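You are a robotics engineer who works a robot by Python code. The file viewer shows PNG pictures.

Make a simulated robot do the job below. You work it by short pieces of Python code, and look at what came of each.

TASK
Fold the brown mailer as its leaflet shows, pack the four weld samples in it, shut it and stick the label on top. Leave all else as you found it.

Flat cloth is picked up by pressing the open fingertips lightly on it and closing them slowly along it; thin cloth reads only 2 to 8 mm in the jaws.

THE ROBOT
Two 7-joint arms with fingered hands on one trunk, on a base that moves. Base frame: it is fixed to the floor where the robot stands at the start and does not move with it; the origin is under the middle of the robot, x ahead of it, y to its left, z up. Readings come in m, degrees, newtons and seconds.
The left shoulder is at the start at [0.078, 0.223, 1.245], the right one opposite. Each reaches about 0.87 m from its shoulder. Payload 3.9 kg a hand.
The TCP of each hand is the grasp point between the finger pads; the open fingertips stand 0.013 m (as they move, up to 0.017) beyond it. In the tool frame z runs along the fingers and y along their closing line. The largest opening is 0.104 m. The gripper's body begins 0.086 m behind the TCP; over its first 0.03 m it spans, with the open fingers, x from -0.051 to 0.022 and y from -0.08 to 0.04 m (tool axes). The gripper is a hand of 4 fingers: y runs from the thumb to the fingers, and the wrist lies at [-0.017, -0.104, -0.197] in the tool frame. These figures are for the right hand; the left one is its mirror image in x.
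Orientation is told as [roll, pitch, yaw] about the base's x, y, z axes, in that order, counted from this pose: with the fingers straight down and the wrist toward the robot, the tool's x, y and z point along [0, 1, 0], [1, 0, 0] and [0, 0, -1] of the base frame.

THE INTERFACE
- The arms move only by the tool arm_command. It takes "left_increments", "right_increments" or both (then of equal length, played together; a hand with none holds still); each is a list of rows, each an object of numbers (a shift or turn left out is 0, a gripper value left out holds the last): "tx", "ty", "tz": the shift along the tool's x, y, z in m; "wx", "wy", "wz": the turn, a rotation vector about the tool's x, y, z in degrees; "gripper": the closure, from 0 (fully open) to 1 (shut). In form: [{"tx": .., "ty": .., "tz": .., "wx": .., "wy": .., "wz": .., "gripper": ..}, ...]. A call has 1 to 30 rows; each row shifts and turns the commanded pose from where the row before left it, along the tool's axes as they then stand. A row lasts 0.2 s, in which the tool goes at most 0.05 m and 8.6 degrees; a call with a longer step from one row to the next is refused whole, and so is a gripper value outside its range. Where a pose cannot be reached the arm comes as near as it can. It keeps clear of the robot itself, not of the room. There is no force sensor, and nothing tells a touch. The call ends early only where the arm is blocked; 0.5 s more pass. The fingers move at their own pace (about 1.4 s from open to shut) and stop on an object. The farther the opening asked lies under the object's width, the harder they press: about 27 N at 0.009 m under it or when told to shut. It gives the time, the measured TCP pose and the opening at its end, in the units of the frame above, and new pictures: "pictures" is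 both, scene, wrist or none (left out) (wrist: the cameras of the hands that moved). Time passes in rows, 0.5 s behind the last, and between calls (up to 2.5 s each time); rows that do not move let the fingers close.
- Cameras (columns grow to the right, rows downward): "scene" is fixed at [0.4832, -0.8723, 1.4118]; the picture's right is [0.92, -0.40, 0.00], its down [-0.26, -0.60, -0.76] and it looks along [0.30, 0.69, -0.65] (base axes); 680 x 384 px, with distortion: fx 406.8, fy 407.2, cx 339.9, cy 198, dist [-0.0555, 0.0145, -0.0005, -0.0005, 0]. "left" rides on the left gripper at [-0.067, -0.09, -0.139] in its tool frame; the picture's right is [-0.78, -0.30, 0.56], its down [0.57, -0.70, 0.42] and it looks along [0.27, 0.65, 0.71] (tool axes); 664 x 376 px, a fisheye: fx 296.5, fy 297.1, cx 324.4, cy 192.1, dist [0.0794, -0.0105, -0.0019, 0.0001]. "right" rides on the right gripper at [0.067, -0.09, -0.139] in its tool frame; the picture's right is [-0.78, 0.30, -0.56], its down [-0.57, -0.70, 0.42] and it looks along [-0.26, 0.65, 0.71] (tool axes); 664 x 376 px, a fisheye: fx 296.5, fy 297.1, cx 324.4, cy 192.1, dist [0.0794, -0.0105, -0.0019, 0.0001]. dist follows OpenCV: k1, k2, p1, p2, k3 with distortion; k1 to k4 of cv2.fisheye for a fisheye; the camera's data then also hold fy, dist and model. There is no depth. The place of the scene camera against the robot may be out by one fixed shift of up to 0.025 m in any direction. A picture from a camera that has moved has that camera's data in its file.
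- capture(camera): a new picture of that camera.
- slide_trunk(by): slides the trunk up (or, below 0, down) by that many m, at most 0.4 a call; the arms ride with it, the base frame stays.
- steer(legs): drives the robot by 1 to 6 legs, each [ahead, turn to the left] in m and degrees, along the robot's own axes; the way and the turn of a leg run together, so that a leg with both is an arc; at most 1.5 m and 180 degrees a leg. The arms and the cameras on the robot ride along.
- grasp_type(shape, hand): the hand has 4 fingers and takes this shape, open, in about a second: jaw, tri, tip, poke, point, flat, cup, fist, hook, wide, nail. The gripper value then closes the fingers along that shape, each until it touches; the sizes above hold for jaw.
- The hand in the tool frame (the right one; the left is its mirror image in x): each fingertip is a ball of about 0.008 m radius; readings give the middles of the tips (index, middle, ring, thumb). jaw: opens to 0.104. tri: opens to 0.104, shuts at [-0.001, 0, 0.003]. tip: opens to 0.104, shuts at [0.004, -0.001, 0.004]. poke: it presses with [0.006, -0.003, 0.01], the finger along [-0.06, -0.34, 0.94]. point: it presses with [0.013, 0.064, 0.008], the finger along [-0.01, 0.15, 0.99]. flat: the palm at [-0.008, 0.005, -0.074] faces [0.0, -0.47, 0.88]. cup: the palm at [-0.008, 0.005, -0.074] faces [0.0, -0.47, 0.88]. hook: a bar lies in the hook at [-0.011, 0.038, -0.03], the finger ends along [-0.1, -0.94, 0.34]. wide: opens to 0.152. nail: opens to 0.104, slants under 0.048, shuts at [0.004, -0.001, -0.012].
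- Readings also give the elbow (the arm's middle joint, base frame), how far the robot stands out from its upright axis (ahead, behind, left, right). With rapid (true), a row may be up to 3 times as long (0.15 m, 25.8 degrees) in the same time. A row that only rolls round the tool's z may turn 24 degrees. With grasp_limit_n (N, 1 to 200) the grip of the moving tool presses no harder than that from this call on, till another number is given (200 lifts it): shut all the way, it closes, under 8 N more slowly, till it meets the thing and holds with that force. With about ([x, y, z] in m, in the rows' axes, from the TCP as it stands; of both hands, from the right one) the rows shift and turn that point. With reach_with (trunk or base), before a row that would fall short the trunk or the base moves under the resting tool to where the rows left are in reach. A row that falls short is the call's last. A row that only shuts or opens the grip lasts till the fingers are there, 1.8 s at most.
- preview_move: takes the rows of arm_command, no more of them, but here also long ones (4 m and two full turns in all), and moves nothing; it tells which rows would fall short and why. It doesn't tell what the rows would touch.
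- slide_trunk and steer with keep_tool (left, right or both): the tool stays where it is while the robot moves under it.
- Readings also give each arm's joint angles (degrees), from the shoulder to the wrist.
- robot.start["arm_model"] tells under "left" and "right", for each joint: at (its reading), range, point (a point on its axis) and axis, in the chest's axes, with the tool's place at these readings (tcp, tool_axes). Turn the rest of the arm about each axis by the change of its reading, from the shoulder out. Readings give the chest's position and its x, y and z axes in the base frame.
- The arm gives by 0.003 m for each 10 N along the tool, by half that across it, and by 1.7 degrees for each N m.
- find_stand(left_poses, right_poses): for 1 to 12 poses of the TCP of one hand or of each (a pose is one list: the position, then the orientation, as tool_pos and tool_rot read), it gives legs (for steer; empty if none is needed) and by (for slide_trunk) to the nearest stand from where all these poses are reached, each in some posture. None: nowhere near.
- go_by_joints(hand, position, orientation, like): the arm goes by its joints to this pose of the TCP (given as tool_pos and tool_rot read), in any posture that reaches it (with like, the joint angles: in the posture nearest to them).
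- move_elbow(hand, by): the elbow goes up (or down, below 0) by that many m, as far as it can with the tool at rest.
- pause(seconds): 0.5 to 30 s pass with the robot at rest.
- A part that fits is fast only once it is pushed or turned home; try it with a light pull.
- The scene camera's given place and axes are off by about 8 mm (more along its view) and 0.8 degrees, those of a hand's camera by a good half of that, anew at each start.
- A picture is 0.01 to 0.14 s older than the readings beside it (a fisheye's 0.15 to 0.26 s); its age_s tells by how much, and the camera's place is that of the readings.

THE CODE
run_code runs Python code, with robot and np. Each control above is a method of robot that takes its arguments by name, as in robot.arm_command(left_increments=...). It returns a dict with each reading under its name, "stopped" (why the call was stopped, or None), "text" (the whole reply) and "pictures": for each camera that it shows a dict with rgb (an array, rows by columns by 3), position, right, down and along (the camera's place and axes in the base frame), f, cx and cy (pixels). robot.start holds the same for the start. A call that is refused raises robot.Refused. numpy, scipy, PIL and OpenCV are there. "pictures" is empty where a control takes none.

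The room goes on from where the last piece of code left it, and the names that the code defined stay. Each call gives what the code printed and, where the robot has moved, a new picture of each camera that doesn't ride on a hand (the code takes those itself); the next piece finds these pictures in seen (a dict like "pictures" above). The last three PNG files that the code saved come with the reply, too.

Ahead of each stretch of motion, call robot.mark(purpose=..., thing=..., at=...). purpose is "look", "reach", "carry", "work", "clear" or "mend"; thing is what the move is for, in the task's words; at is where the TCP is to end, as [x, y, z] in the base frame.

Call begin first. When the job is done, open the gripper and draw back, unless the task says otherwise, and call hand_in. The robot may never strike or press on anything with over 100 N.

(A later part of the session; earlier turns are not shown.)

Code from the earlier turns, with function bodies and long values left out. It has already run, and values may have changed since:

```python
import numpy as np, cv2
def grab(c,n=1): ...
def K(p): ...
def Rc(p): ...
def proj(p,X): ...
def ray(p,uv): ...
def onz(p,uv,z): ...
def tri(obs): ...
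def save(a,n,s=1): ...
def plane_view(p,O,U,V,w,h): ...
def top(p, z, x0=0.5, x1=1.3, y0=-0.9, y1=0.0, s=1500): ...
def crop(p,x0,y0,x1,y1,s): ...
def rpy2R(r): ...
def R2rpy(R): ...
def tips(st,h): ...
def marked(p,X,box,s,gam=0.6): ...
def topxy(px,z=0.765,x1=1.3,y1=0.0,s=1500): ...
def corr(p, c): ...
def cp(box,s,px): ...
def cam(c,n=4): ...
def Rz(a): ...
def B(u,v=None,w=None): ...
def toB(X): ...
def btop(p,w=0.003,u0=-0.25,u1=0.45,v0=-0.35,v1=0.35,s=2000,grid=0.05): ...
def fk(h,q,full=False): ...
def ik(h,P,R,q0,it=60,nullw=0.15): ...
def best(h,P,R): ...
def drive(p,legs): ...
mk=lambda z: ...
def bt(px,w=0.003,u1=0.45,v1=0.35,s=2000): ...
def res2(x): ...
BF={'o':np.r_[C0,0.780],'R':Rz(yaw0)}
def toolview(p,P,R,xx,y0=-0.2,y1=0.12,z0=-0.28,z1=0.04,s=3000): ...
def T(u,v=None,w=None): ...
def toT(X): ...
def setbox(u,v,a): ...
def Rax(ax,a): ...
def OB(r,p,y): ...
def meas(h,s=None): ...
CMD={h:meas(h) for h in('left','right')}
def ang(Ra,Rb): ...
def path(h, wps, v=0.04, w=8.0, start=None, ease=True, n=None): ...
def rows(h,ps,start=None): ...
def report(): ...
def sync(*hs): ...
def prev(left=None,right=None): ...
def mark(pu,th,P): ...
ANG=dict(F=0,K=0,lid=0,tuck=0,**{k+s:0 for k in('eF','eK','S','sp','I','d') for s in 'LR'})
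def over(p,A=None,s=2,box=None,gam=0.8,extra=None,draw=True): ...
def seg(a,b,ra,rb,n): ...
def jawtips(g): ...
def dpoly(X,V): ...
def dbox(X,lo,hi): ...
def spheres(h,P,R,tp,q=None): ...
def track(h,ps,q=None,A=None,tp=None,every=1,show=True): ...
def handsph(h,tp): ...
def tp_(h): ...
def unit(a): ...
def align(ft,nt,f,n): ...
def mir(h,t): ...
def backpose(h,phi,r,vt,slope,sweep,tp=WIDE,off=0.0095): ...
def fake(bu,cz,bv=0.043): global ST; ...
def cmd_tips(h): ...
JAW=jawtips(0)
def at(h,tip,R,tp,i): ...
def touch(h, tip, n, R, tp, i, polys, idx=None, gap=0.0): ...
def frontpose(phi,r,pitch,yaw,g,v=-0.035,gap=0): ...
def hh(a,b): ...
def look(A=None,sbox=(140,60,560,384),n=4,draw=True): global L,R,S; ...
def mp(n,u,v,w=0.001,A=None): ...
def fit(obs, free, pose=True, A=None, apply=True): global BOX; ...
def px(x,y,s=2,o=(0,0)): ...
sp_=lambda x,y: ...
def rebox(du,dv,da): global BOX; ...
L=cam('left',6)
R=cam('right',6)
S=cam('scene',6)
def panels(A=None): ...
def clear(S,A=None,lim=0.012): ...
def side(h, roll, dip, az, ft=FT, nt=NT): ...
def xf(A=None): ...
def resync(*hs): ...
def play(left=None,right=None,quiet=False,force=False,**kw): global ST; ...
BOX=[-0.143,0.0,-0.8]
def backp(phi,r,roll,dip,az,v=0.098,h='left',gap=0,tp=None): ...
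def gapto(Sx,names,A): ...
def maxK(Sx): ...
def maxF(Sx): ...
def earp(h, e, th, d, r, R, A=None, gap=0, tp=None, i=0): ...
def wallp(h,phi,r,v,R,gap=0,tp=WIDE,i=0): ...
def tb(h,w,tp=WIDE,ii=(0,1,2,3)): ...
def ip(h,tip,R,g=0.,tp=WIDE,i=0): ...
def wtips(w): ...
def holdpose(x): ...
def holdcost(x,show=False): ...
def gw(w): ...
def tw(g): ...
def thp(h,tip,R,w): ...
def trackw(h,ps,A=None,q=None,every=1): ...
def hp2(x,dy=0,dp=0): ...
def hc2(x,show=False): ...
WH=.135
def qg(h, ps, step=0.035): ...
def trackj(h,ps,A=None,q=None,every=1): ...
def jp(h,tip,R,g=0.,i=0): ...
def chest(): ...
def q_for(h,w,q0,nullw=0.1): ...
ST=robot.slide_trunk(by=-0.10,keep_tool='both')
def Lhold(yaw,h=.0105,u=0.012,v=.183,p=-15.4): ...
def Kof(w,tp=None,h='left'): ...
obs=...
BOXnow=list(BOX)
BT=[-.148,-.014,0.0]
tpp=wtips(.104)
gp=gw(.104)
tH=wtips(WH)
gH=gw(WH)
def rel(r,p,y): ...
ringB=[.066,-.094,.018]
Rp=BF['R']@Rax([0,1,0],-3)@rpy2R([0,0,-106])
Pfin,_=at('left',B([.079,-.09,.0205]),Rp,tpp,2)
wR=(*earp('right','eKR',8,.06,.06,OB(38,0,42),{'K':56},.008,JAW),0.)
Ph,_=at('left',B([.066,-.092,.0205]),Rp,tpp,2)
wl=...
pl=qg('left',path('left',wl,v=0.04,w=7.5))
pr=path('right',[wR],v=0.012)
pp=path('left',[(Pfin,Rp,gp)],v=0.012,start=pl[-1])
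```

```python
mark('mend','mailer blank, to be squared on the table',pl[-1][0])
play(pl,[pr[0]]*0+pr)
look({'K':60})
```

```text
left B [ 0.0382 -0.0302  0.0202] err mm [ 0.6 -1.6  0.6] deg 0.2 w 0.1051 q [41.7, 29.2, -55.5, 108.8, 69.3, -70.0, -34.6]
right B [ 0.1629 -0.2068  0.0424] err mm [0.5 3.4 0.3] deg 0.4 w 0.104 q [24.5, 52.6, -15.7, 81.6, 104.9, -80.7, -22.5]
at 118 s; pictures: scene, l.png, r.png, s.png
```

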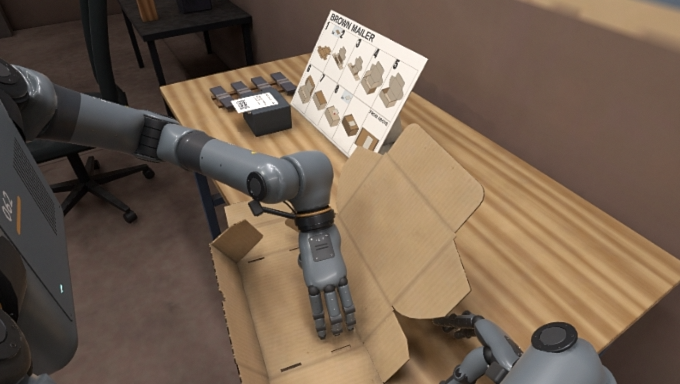

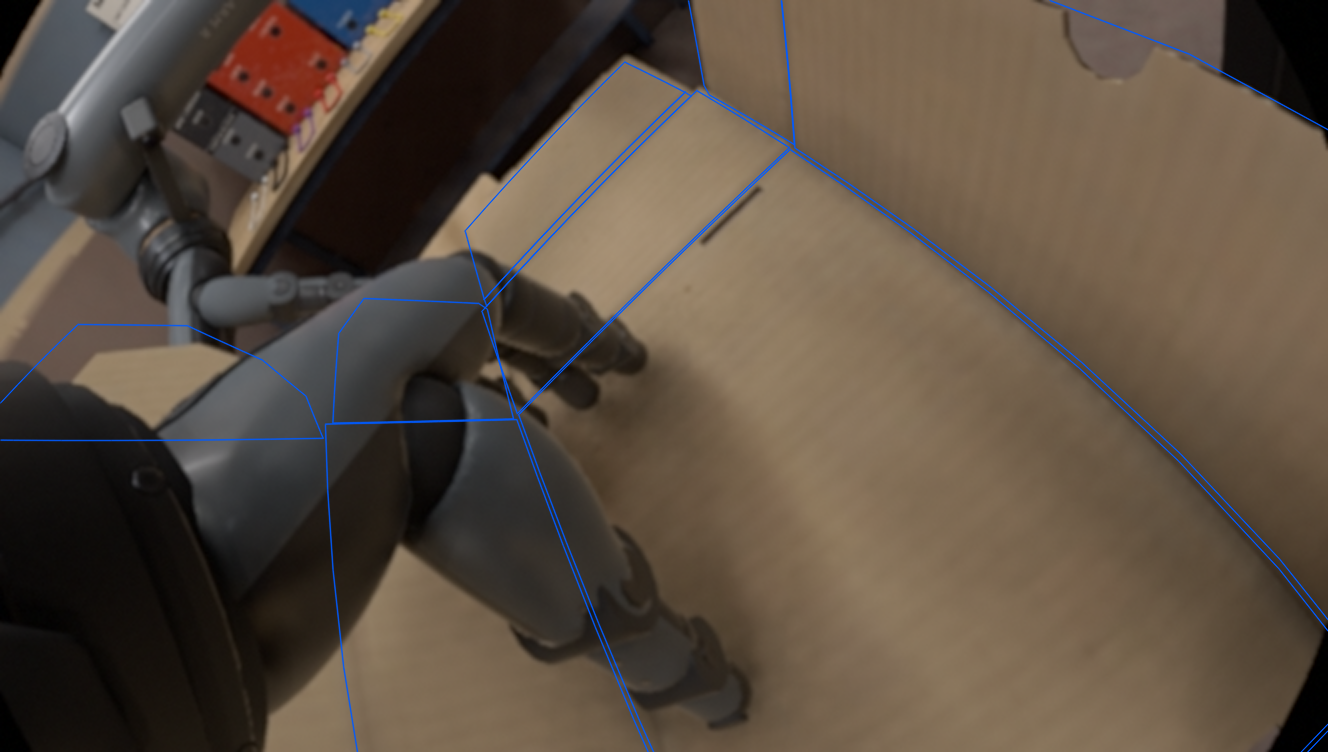

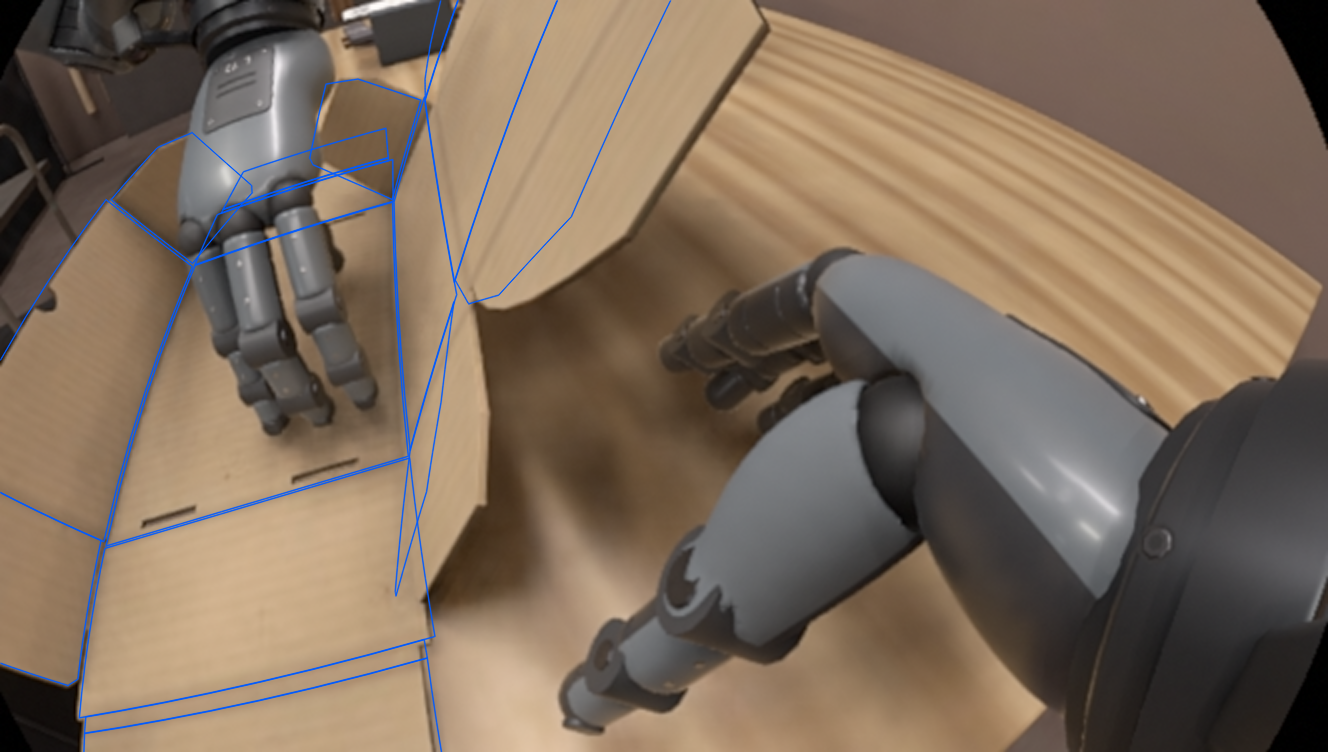

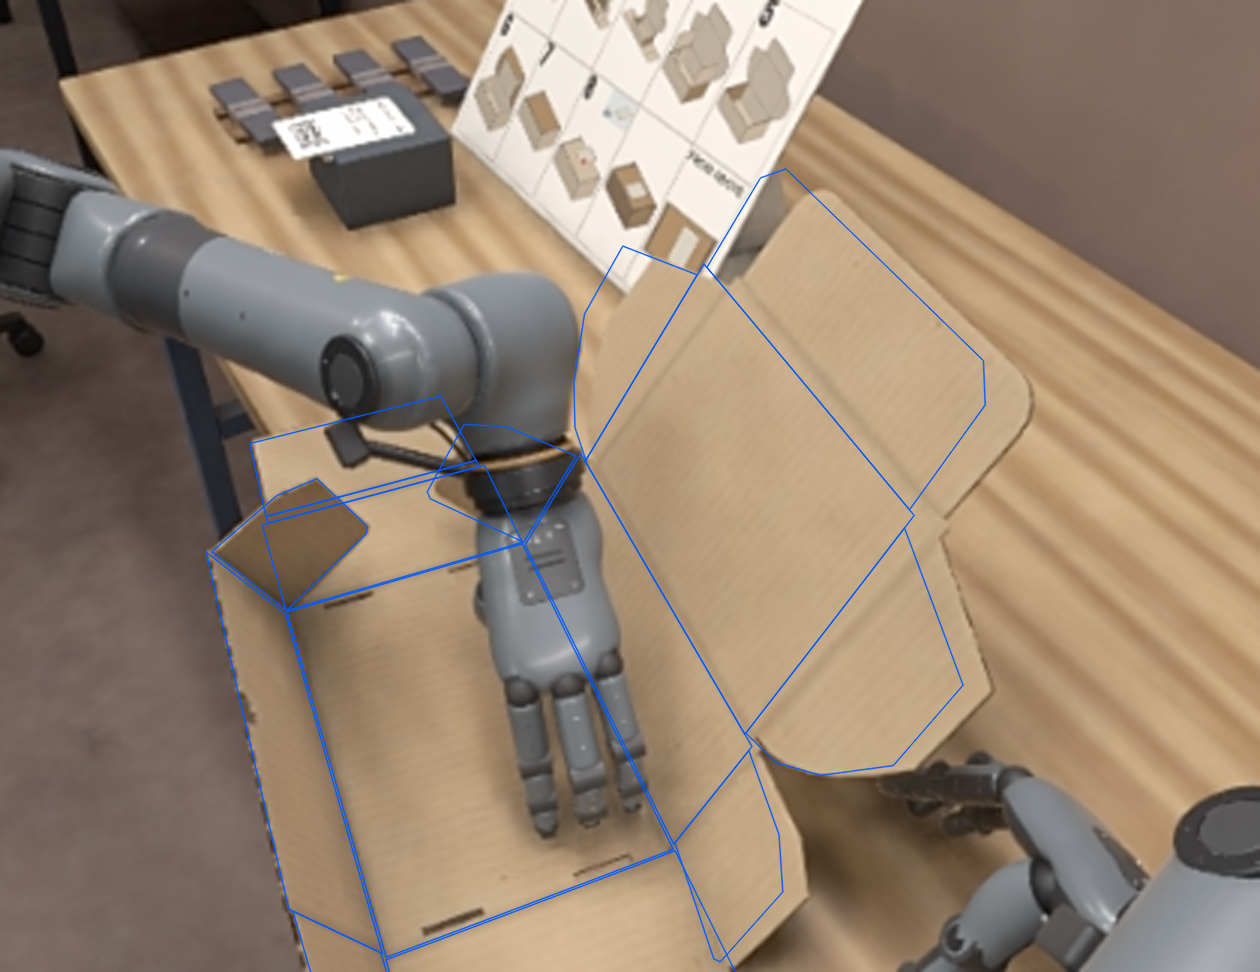

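```python
ANG.update(K=55,eKR=2,lid=-1)
setbox(*BT);Pfin,_=at('left',B([.081,-.09,.0205]),Rp,tpp,2)
mark('mend','mailer blank, squared on the table',Pfin)
play(path('left',[(Pfin,Rp,gp)],v=0.011))
BOX=list(BT);look()
```

```text
left B [ 0.063  -0.0229  0.0204] err mm [-0.9 -0.2  0.8] deg 0.2 w 0.1051 q [47.5, 26.1, -52.1, 94.2, 76.3, -71.0, -44.6]
right B [ 0.0881 -0.2273  0.0425] err mm [1.2 2.9 0.4] deg 0.3 w 0.104 q [24.5, 52.6, -15.7, 81.5, 104.9, -80.7, -22.5]
at 120 s; pictures: scene, l.png, r.png, s.png
```

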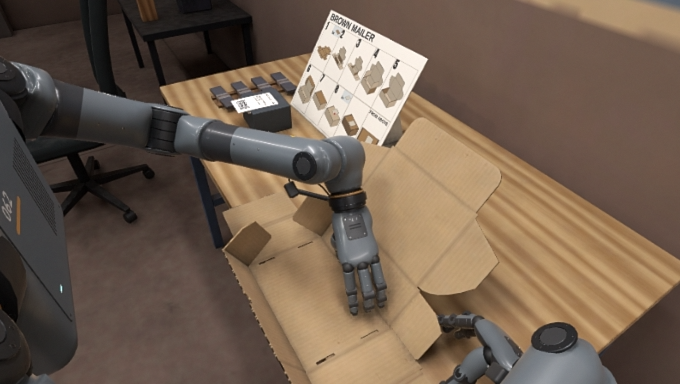

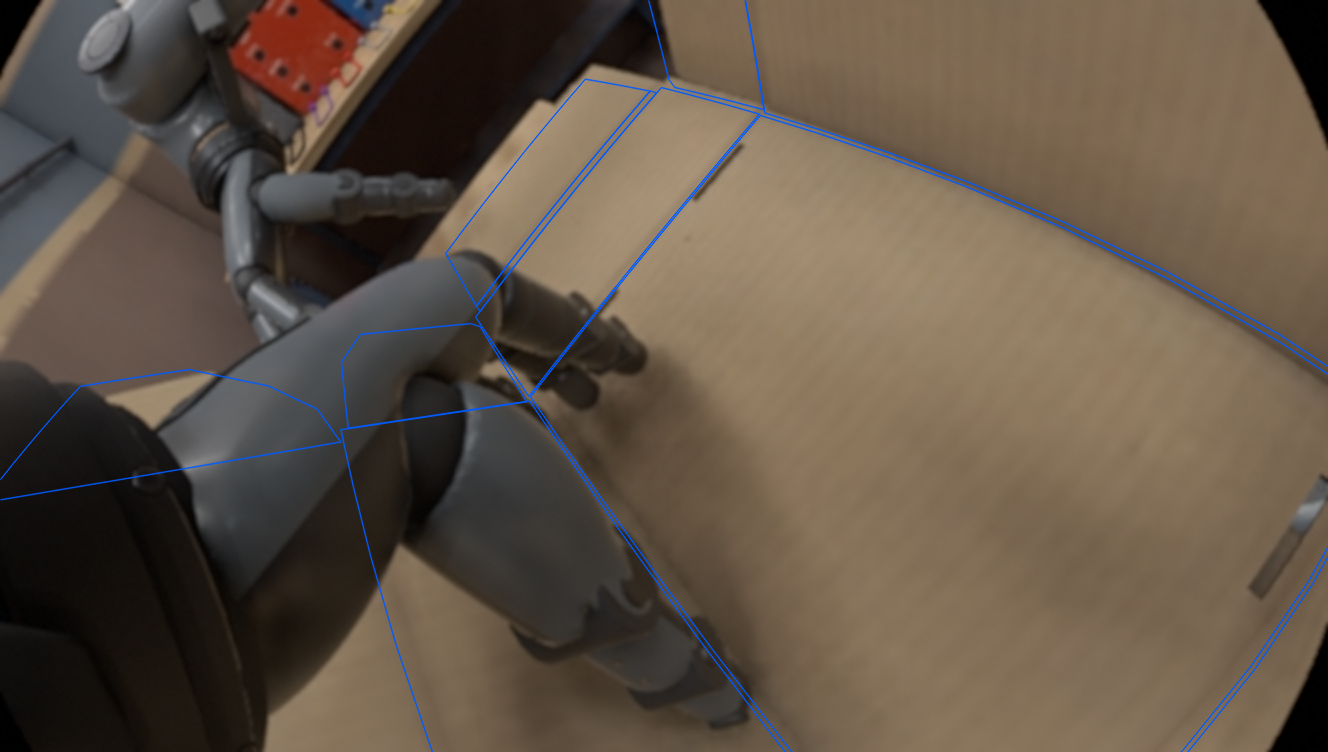

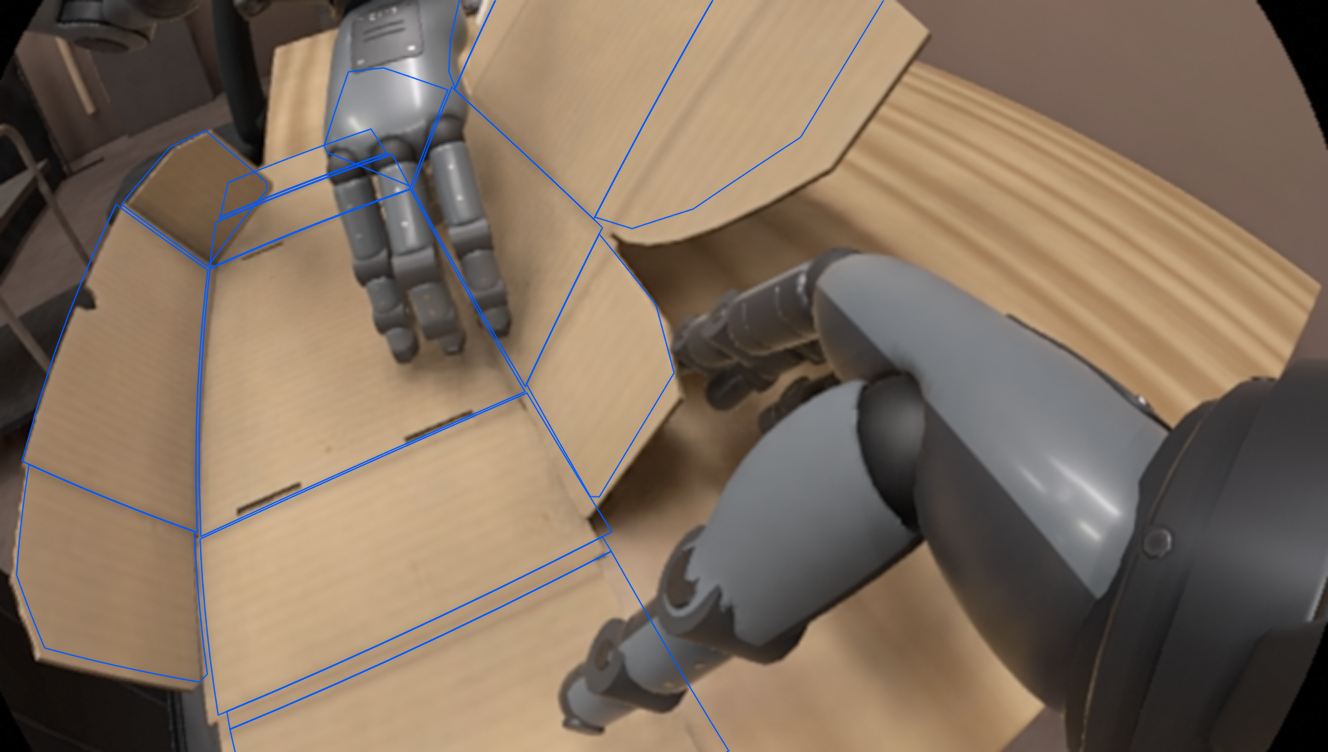

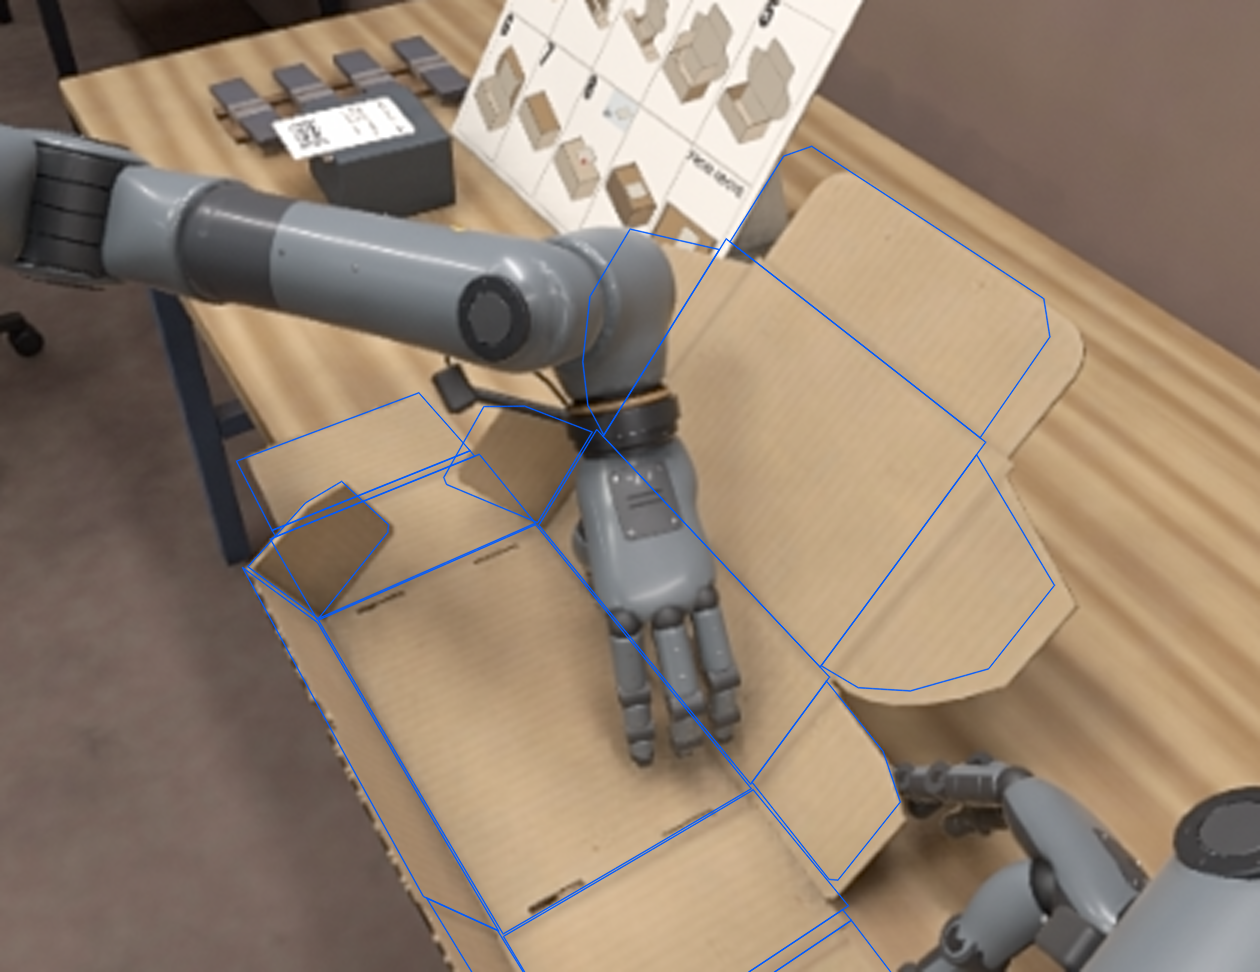

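```python
obs=[(S,sp_(529,911),'floor',-.0585,-.1167),(S,sp_(583,883),'floor',-.0255,-.1167),(S,sp_(664,836),'floor',.0255,-.1167),(S,sp_(713,811),'floor',.0585,-.1167),
(S,sp_(358,611),'floor',-.0585,.1167),(S,sp_(404,593),'floor',-.0255,.1167),(S,sp_(474,563),'floor',.0255,.1167),(S,sp_(517,545),'floor',.0585,.1167),
(R,px(237,513),'floor',-.0585,-.1167),(R,px(299,485),'floor',-.0255,-.1167),(R,px(405,440),'floor',.0255,-.1167),(R,px(472,412),'floor',.0585,-.1167),
(L,px(742,146),'floor',-.0585,-.1167),(L,px(695,200),'floor',-.0255,-.1167),(L,px(1255,593),'floor',-.0255,.1167),
(S,sp_(1009,460),'lid',.316,-.112),(S,sp_(762,262),'lid',.316,.112),(R,px(614,236),'lid',.162,-.112),(S,sp_(246,570),'F',-.162,.119),(R,px(121,208),'F',-.162,.119),(R,px(20,464),'F',-.162,-.119),(R,px(590,518),'eKR',.083,-.193),(R,px(681,398),'eKR',.144,-.194)]
fit(obs,['K','lid','F','eKR'])
print(ST['left_fingertips'])
Rq=OB(0,-1,-104)
Pq=B([.028,.036,.0135])
print(tb('left',(Pq,Rq),tp_('left')*[-1,1,1] if False else tpp));trackw('left',[(Pq,Rq,gp)],{'K':75})
pl=path('left',[(Pq+[0,0,.007],Rq,gp),(Pq+[0,0,-.009],Rq,gp,.007)],v=0.022)
mark('reach','floor of the mailer, to hold it down',pl[-1][0]);play(pl)
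print([np.round(toB(t),4) for t in tips(ST,'left')])
```

```text
box [-0.1493 -0.0179 -1.323 ] {'K': 47.4, 'lid': 0.7, 'F': 64.1, 'eKR': 2.2} res [ 0.3 -0.1  0.4 -0.8  0.1  0.1  0.2 -0.7 -0.5  0.5 -0.1 -0.1 -0.2  0.1 -0.  -0.  -1.9  0.7 -0.6  0.7 -1.2  0.8 -0.4  0.4 -1.8 -0.2 -2.7  1.1  0.3  1.4  1.4
  1.3 -0.9 -1.5 -1.5  0.3  0.3 -0.8 -1.7 -2.2 -2.4 -0.1 -1.5 -0.2  2.2 -2. ]
[[-0.0124, 0.0599, 0.0027], [0.0113, 0.0599, 0.004], [0.0345, 0.0599, 0.0009], [-0.0003, -0.0602, 0.0017]]
[[0.002, -0.019, 0.011], [0.024, -0.025, 0.011], [0.047, -0.031, 0.015], [0.043, 0.094, 0.011]]
0 [[0.002, -0.019, 0.011], [0.047, -0.031, 0.015], [0.043, 0.094, 0.011]] [ 41.  36. -50. 105.  81. -71. -44.] e0.000 m39 floor:1(#7) table:3(#7)
left B [0.0278 0.0344 0.0129] err mm [-0.2 -1.6  8.4] deg 1.0 w 0.1034 q [39.0, 35.2, -48.8, 105.3, 79.2, -71.2, -44.8]
right B [ 0.092  -0.2216  0.0432] err mm [-1.4  2.7  1.1] deg 0.3 w 0.1011 q [24.5, 52.6, -15.7, 81.5, 104.8, -80.7, -22.5]
[array([ 0.0016, -0.021 ,  0.0117]), array([ 0.0251, -0.0261,  0.011 ]), array([ 0.0475, -0.0312,  0.0157]), array([0.0418, 0.0928, 0.0095])]
at 122 s; pictures: scene
```

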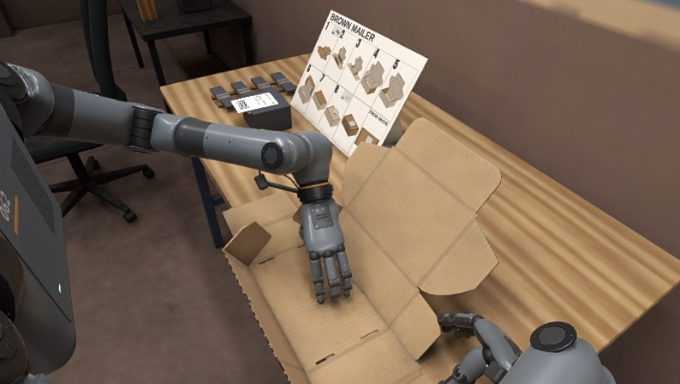

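```python
Ra=OB(40,-1,42)
wr=[jp('right',[.10,-.178,.05],Ra),jp('right',[.072,-.174,.053],Ra),jp('right',[.054,-.158,.057],Ra),jp('right',[.047,-.138,.06],Ra)]
trackj('right',wr,[{'K':k,'eKR':t} for k,t in((70,10),(76,28),(74,50),(68,75))])
mark('work','right back ear of the mailer',wr[-1][0]);play(None,path('right',wr,v=0.015))
look({'K':65,'eKR':75})
```

```text
0 [[0.1, -0.178, 0.05], [0.126, -0.206, 0.023], [0.018, -0.266, 0.042]] [ 17.  55. -12.  88. 108. -79. -21.] e0.000 m35 eKR:2(#5)
1 [[0.072, -0.174, 0.053], [0.098, -0.202, 0.026], [-0.01, -0.262, 0.045]] [ 10.  58.  -9.  96. 109. -77. -19.] e0.000 m37 eKR:-2(#7)
2 [[0.054, -0.158, 0.057], [0.08, -0.186, 0.03], [-0.028, -0.246, 0.049]] [  6.  58.  -7. 102. 108. -75. -17.] e0.000 m39 eKR:-6(#7)
3 [[0.047, -0.138, 0.06], [0.073, -0.166, 0.033], [-0.035, -0.226, 0.052]] [  5.  58.  -8. 106. 107. -73. -14.] e0.000 m37 eKR:-5(#7)
left B [0.0278 0.0341 0.0133] err mm [-0.2 -1.9  8.8] deg 1.0 w 0.0982 q [38.9, 35.2, -48.7, 105.3, 79.2, -71.1, -44.9]
right B [ 0.0101 -0.1857  0.0557] err mm [-0.3  1.1  1.4] deg 0.6 w 0.1012 q [5.8, 59.3, -9.0, 105.7, 108.4, -72.1, -14.7]
at 125 s; pictures: scene, l.png, r.png, s.png
```

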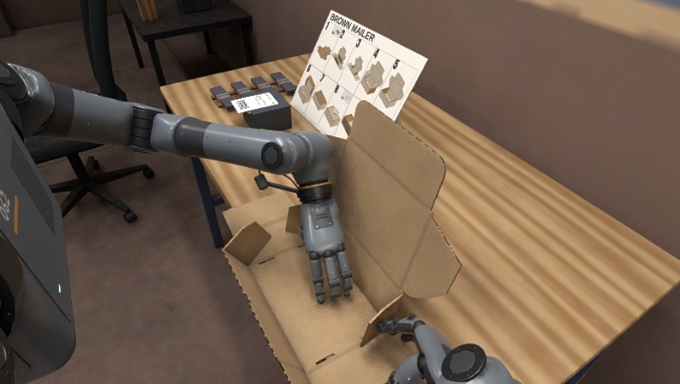

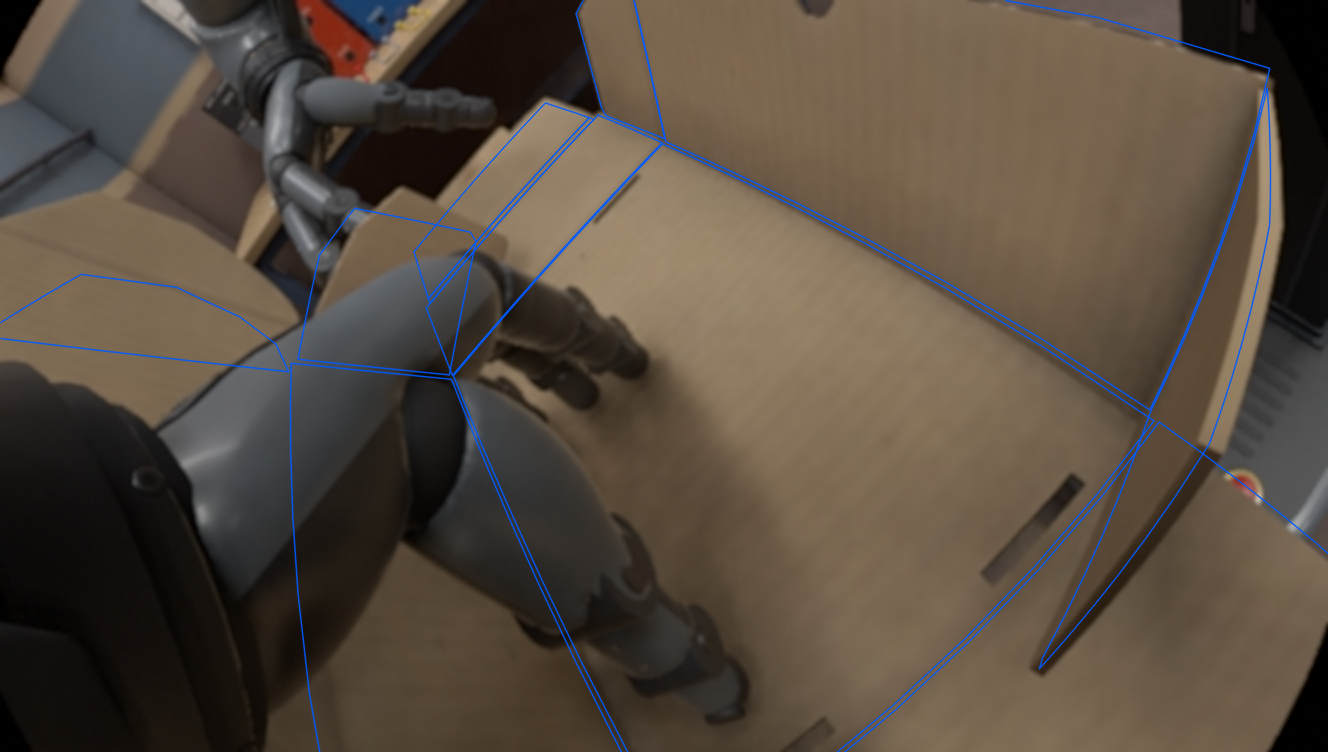

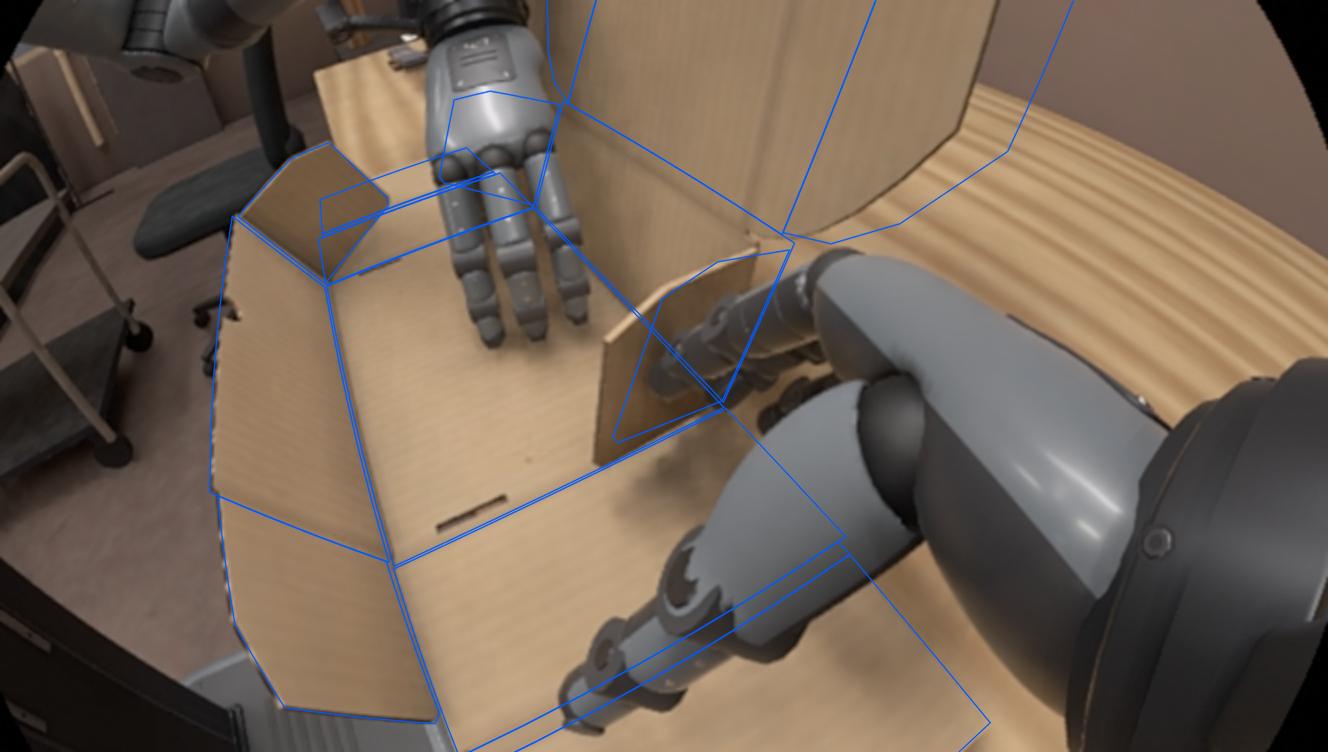

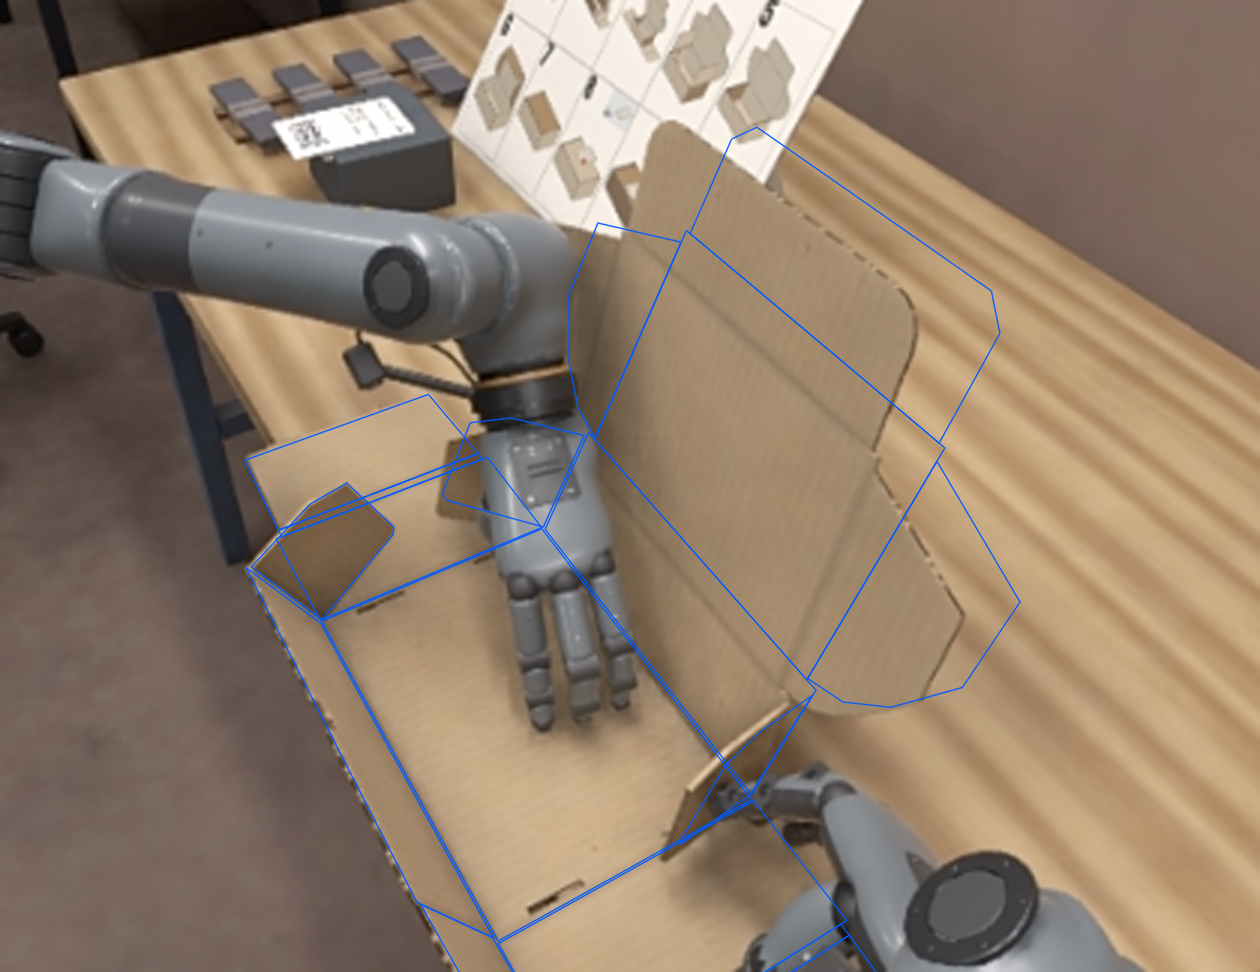

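```python
Rb=OB(42,-1,34)
wr=[jp('right',[.046,-.115,.062],OB(41,-1,38)),jp('right',[.049,-.095,.063],Rb),jp('right',[.055,-.078,.063],Rb)]
trackj('right',wr,[{'K':k,'eKR':t} for k,t in((72,105),(68,125),(62,138))])
print(hh(spheres('left',*meas('left'),tp_('left')),spheres('right',wr[-1][0],Rb,JAW)))
mark('work','right back ear of the mailer',wr[-1][0]);play(None,path('right',wr,v=0.015))
Rk=cam('right',2);save(over(Rk,{'K':62,'eKR':138}),'rk.png')
ANG.update(K=52,eKR=70)
wt=[jp('right',[.035,-.135,.066],Rb),jp('right',[-.025,-.195,.064],Ra),jp('right',[-.09,-.216,.06],Ra),jp('right',[-.135,-.203,.056],Ra),(*earp('right','eFR',0,.052,.064,Ra,None,.005,JAW),0.)]
pt=path('right',wt,v=0.032,w=6)
trackj('right',pt)
```

```text
0 [[0.046, -0.115, 0.062], [0.07, -0.145, 0.034], [-0.042, -0.197, 0.054]] [  3.  59.  -9. 112. 105. -67.  -8.] e0.000 m32 eKR:-1(#7)
1 [[0.049, -0.095, 0.063], [0.07, -0.126, 0.035], [-0.044, -0.171, 0.055]] [  1.  58. -10. 116. 101. -62.  -1.] e0.000 m28 eKR:0(#7)
2 [[0.055, -0.078, 0.063], [0.076, -0.109, 0.035], [-0.038, -0.154, 0.055]] [  3.  56. -12. 116.  98. -61.   1.] e0.000 m27 K:11(#33) eKR:-3(#33)
0.03652581795095128
left B [0.0277 0.0339 0.0133] err mm [-0.3 -2.1  8.8] deg 1.0 w 0.1011 q [38.9, 35.2, -48.7, 105.3, 79.2, -71.1, -44.9]
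right B [ 0.0119 -0.1201  0.0562] err mm [ 0.1  1.  -0.7] deg 0.4 w 0.1013 q [4.0, 58.4, -13.7, 116.0, 99.8, -59.5, 0.4]
0 [[0.051, -0.093, 0.064], [0.073, -0.124, 0.036], [-0.042, -0.169, 0.056]] [  2.  59. -11. 116. 101. -61.  -1.] e0.000 m28 eKR:-9(#32)
1 [[0.042, -0.121, 0.066], [0.063, -0.151, 0.037], [-0.052, -0.197, 0.058]] [ -2.  60.  -6. 115. 104. -64.  -5.] e0.000 m29 eKR:-8(#19)
2 [[0.028, -0.146, 0.066], [0.05, -0.176, 0.038], [-0.064, -0.224, 0.058]] [ -5.  60.  -2. 114. 107. -67.  -9.] e0.000 m30 eKR:2(#7)
3 [[0.009, -0.17, 0.065], [0.032, -0.199, 0.038], [-0.079, -0.252, 0.058]] [ -8.  60.   3. 113. 110. -72. -14.] e0.000 m31 
4 [[-0.014, -0.189, 0.064], [0.011, -0.218, 0.037], [-0.098, -0.276, 0.057]] [-12.  61.   6. 112. 112. -76. -19.] e0.000 m31 
5 [[-0.039, -0.202, 0.063], [-0.013, -0.23, 0.036], [-0.121, -0.291, 0.056]] [-17.  61.  10. 114. 113. -78. -21.] e0.000 m30 
6 [[-0.068, -0.213, 0.062], [-0.042, -0.241, 0.034], [-0.149, -0.301, 0.054]] [-24.  60.  16. 116. 114. -79. -24.] e0.000 m27 
7 [[-0.097, -0.216, 0.06], [-0.071, -0.244, 0.032], [-0.179, -0.304, 0.052]] [-30.  58.  20. 120. 114. -80. -25.] e0.000 m24 
8 [[-0.13, -0.208, 0.057], [-0.104, -0.236, 0.03], [-0.212, -0.296, 0.05]] [-37.  54.  24. 125. 112. -81. -26.] e0.000 m18 
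9 [[-0.137, -0.188, 0.052], [-0.111, -0.216, 0.024], [-0.219, -0.277, 0.044]] [-38.  52.  22. 128. 110. -79. -25.] e0.000 m15 
10 [[-0.138, -0.171, 0.046], [-0.112, -0.199, 0.019], [-0.219, -0.259, 0.039]] [-38.  51.  20. 130. 107. -78. -23.] e0.000 m13 eFR:3(#17)
at 127 s; pictures: scene, rk.png
```

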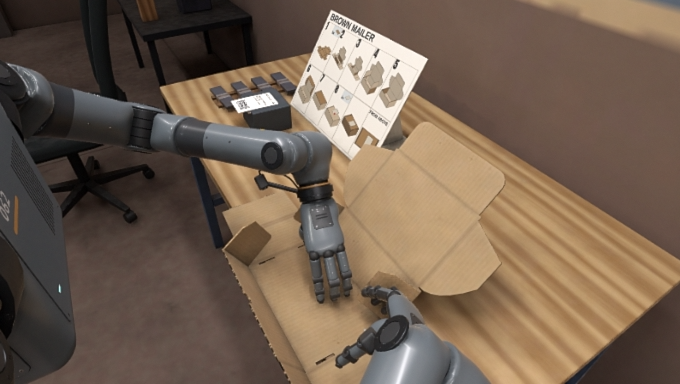

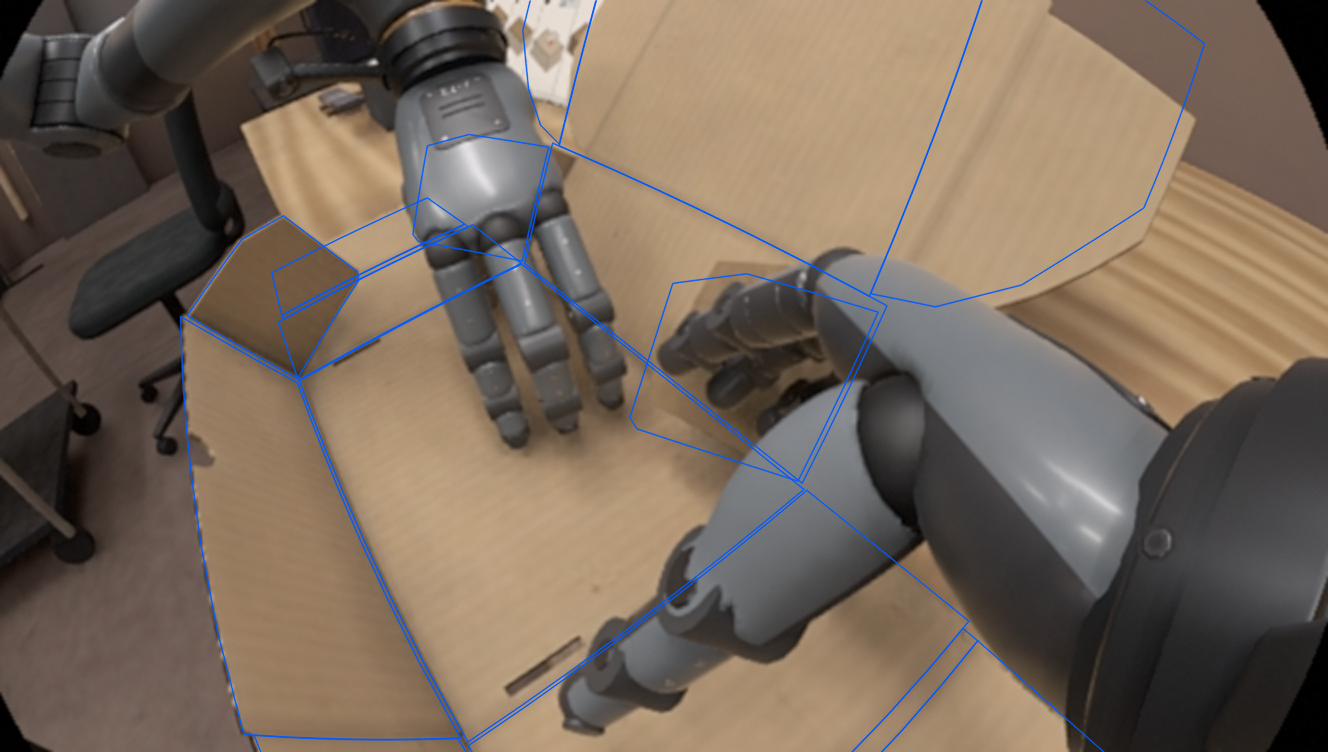

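```python
ef=[(25,.052,.06,69),(50,.051,.057,72),(76,.049,.055,72),(100,.051,.053,69),(120,.055,.052,64),(137,.058,.051,58)]
wf=[(*earp('right','eFR',t,d,r,Ra,{'F':f},0,JAW),0.) for t,d,r,f in ef]
trackj('right',wf,[{'F':e[3],'eFR':e[0]} for e in ef],np.array([-38.,51,20,130,107,-78,-23]))
SL_=spheres('left',*meas('left'),tp_('left'),np.array(ST['left_joint angles']))
print([round(hh(SL_,spheres('right',w[0],w[1],JAW)),3) for w in wf])
pf=path('right',wf,v=0.017,w=5,start=pt[-1]);t=prev(None,pt+pf)
mark('reach','right front ear of the mailer',wt[-1][0]);play(None,pt,quiet=True)
mark('work','right front ear of the mailer',wf[-1][0]);play(None,pf)
ANG.update(K=48,eKR=65,eFR=138,F=62);look()
```

```text
0 [[-0.092, -0.171, 0.063], [-0.066, -0.2, 0.036], [-0.174, -0.26, 0.055]] [-28.  55.  17. 126. 108. -78. -19.] e0.000 m17 eFR:-1(#19)
1 [[-0.067, -0.159, 0.067], [-0.041, -0.187, 0.04], [-0.148, -0.248, 0.06]] [-22.  56.  13. 124. 108. -76. -16.] e0.000 m19 eFR:0(#7)
2 [[-0.054, -0.14, 0.069], [-0.028, -0.168, 0.042], [-0.136, -0.229, 0.062]] [-19.  57.   9. 125. 106. -74. -13.] e0.000 m18 eFR:-1(#7)
3 [[-0.051, -0.119, 0.071], [-0.025, -0.148, 0.044], [-0.133, -0.208, 0.064]] [-17.  57.   6. 127. 104. -72. -10.] e0.000 m16 eFR:-1(#7)
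4 [[-0.056, -0.1, 0.073], [-0.03, -0.128, 0.046], [-0.138, -0.188, 0.065]] [-18.  58.   4. 130. 102. -69.  -7.] e0.000 m13 eFR:0(#7)
5 [[-0.068, -0.083, 0.071], [-0.042, -0.111, 0.044], [-0.15, -0.172, 0.063]] [-19.  58.   3. 133. 100. -67.  -6.] e0.000 m10 eFR:0(#7)
[np.float64(0.172), np.float64(0.15), np.float64(0.128), np.float64(0.109), np.float64(0.096), np.float64(0.09)]
22 rows: every row is in reach
right fingertips at the last pose, as now bent (base frame): [[0.567, -0.551, 0.852], [0.582, -0.562, 0.837], [0.596, -0.575, 0.823], [0.5, -0.65, 0.843]]
left B [0.0278 0.034  0.0132] err mm [-0.2 -2.   8.7] deg 1.0 w 0.1009 q [38.9, 35.2, -48.7, 105.3, 79.3, -71.1, -44.9]
right B [-0.1041 -0.1329  0.0645] err mm [ 0.6 -1.  -0.7] deg 0.3 w 0.1015 q [-19.1, 66.4, 0.3, 133.1, 106.1, -59.7, -7.8]
at 132 s; pictures: scene, l.png, r.png, s.png
```

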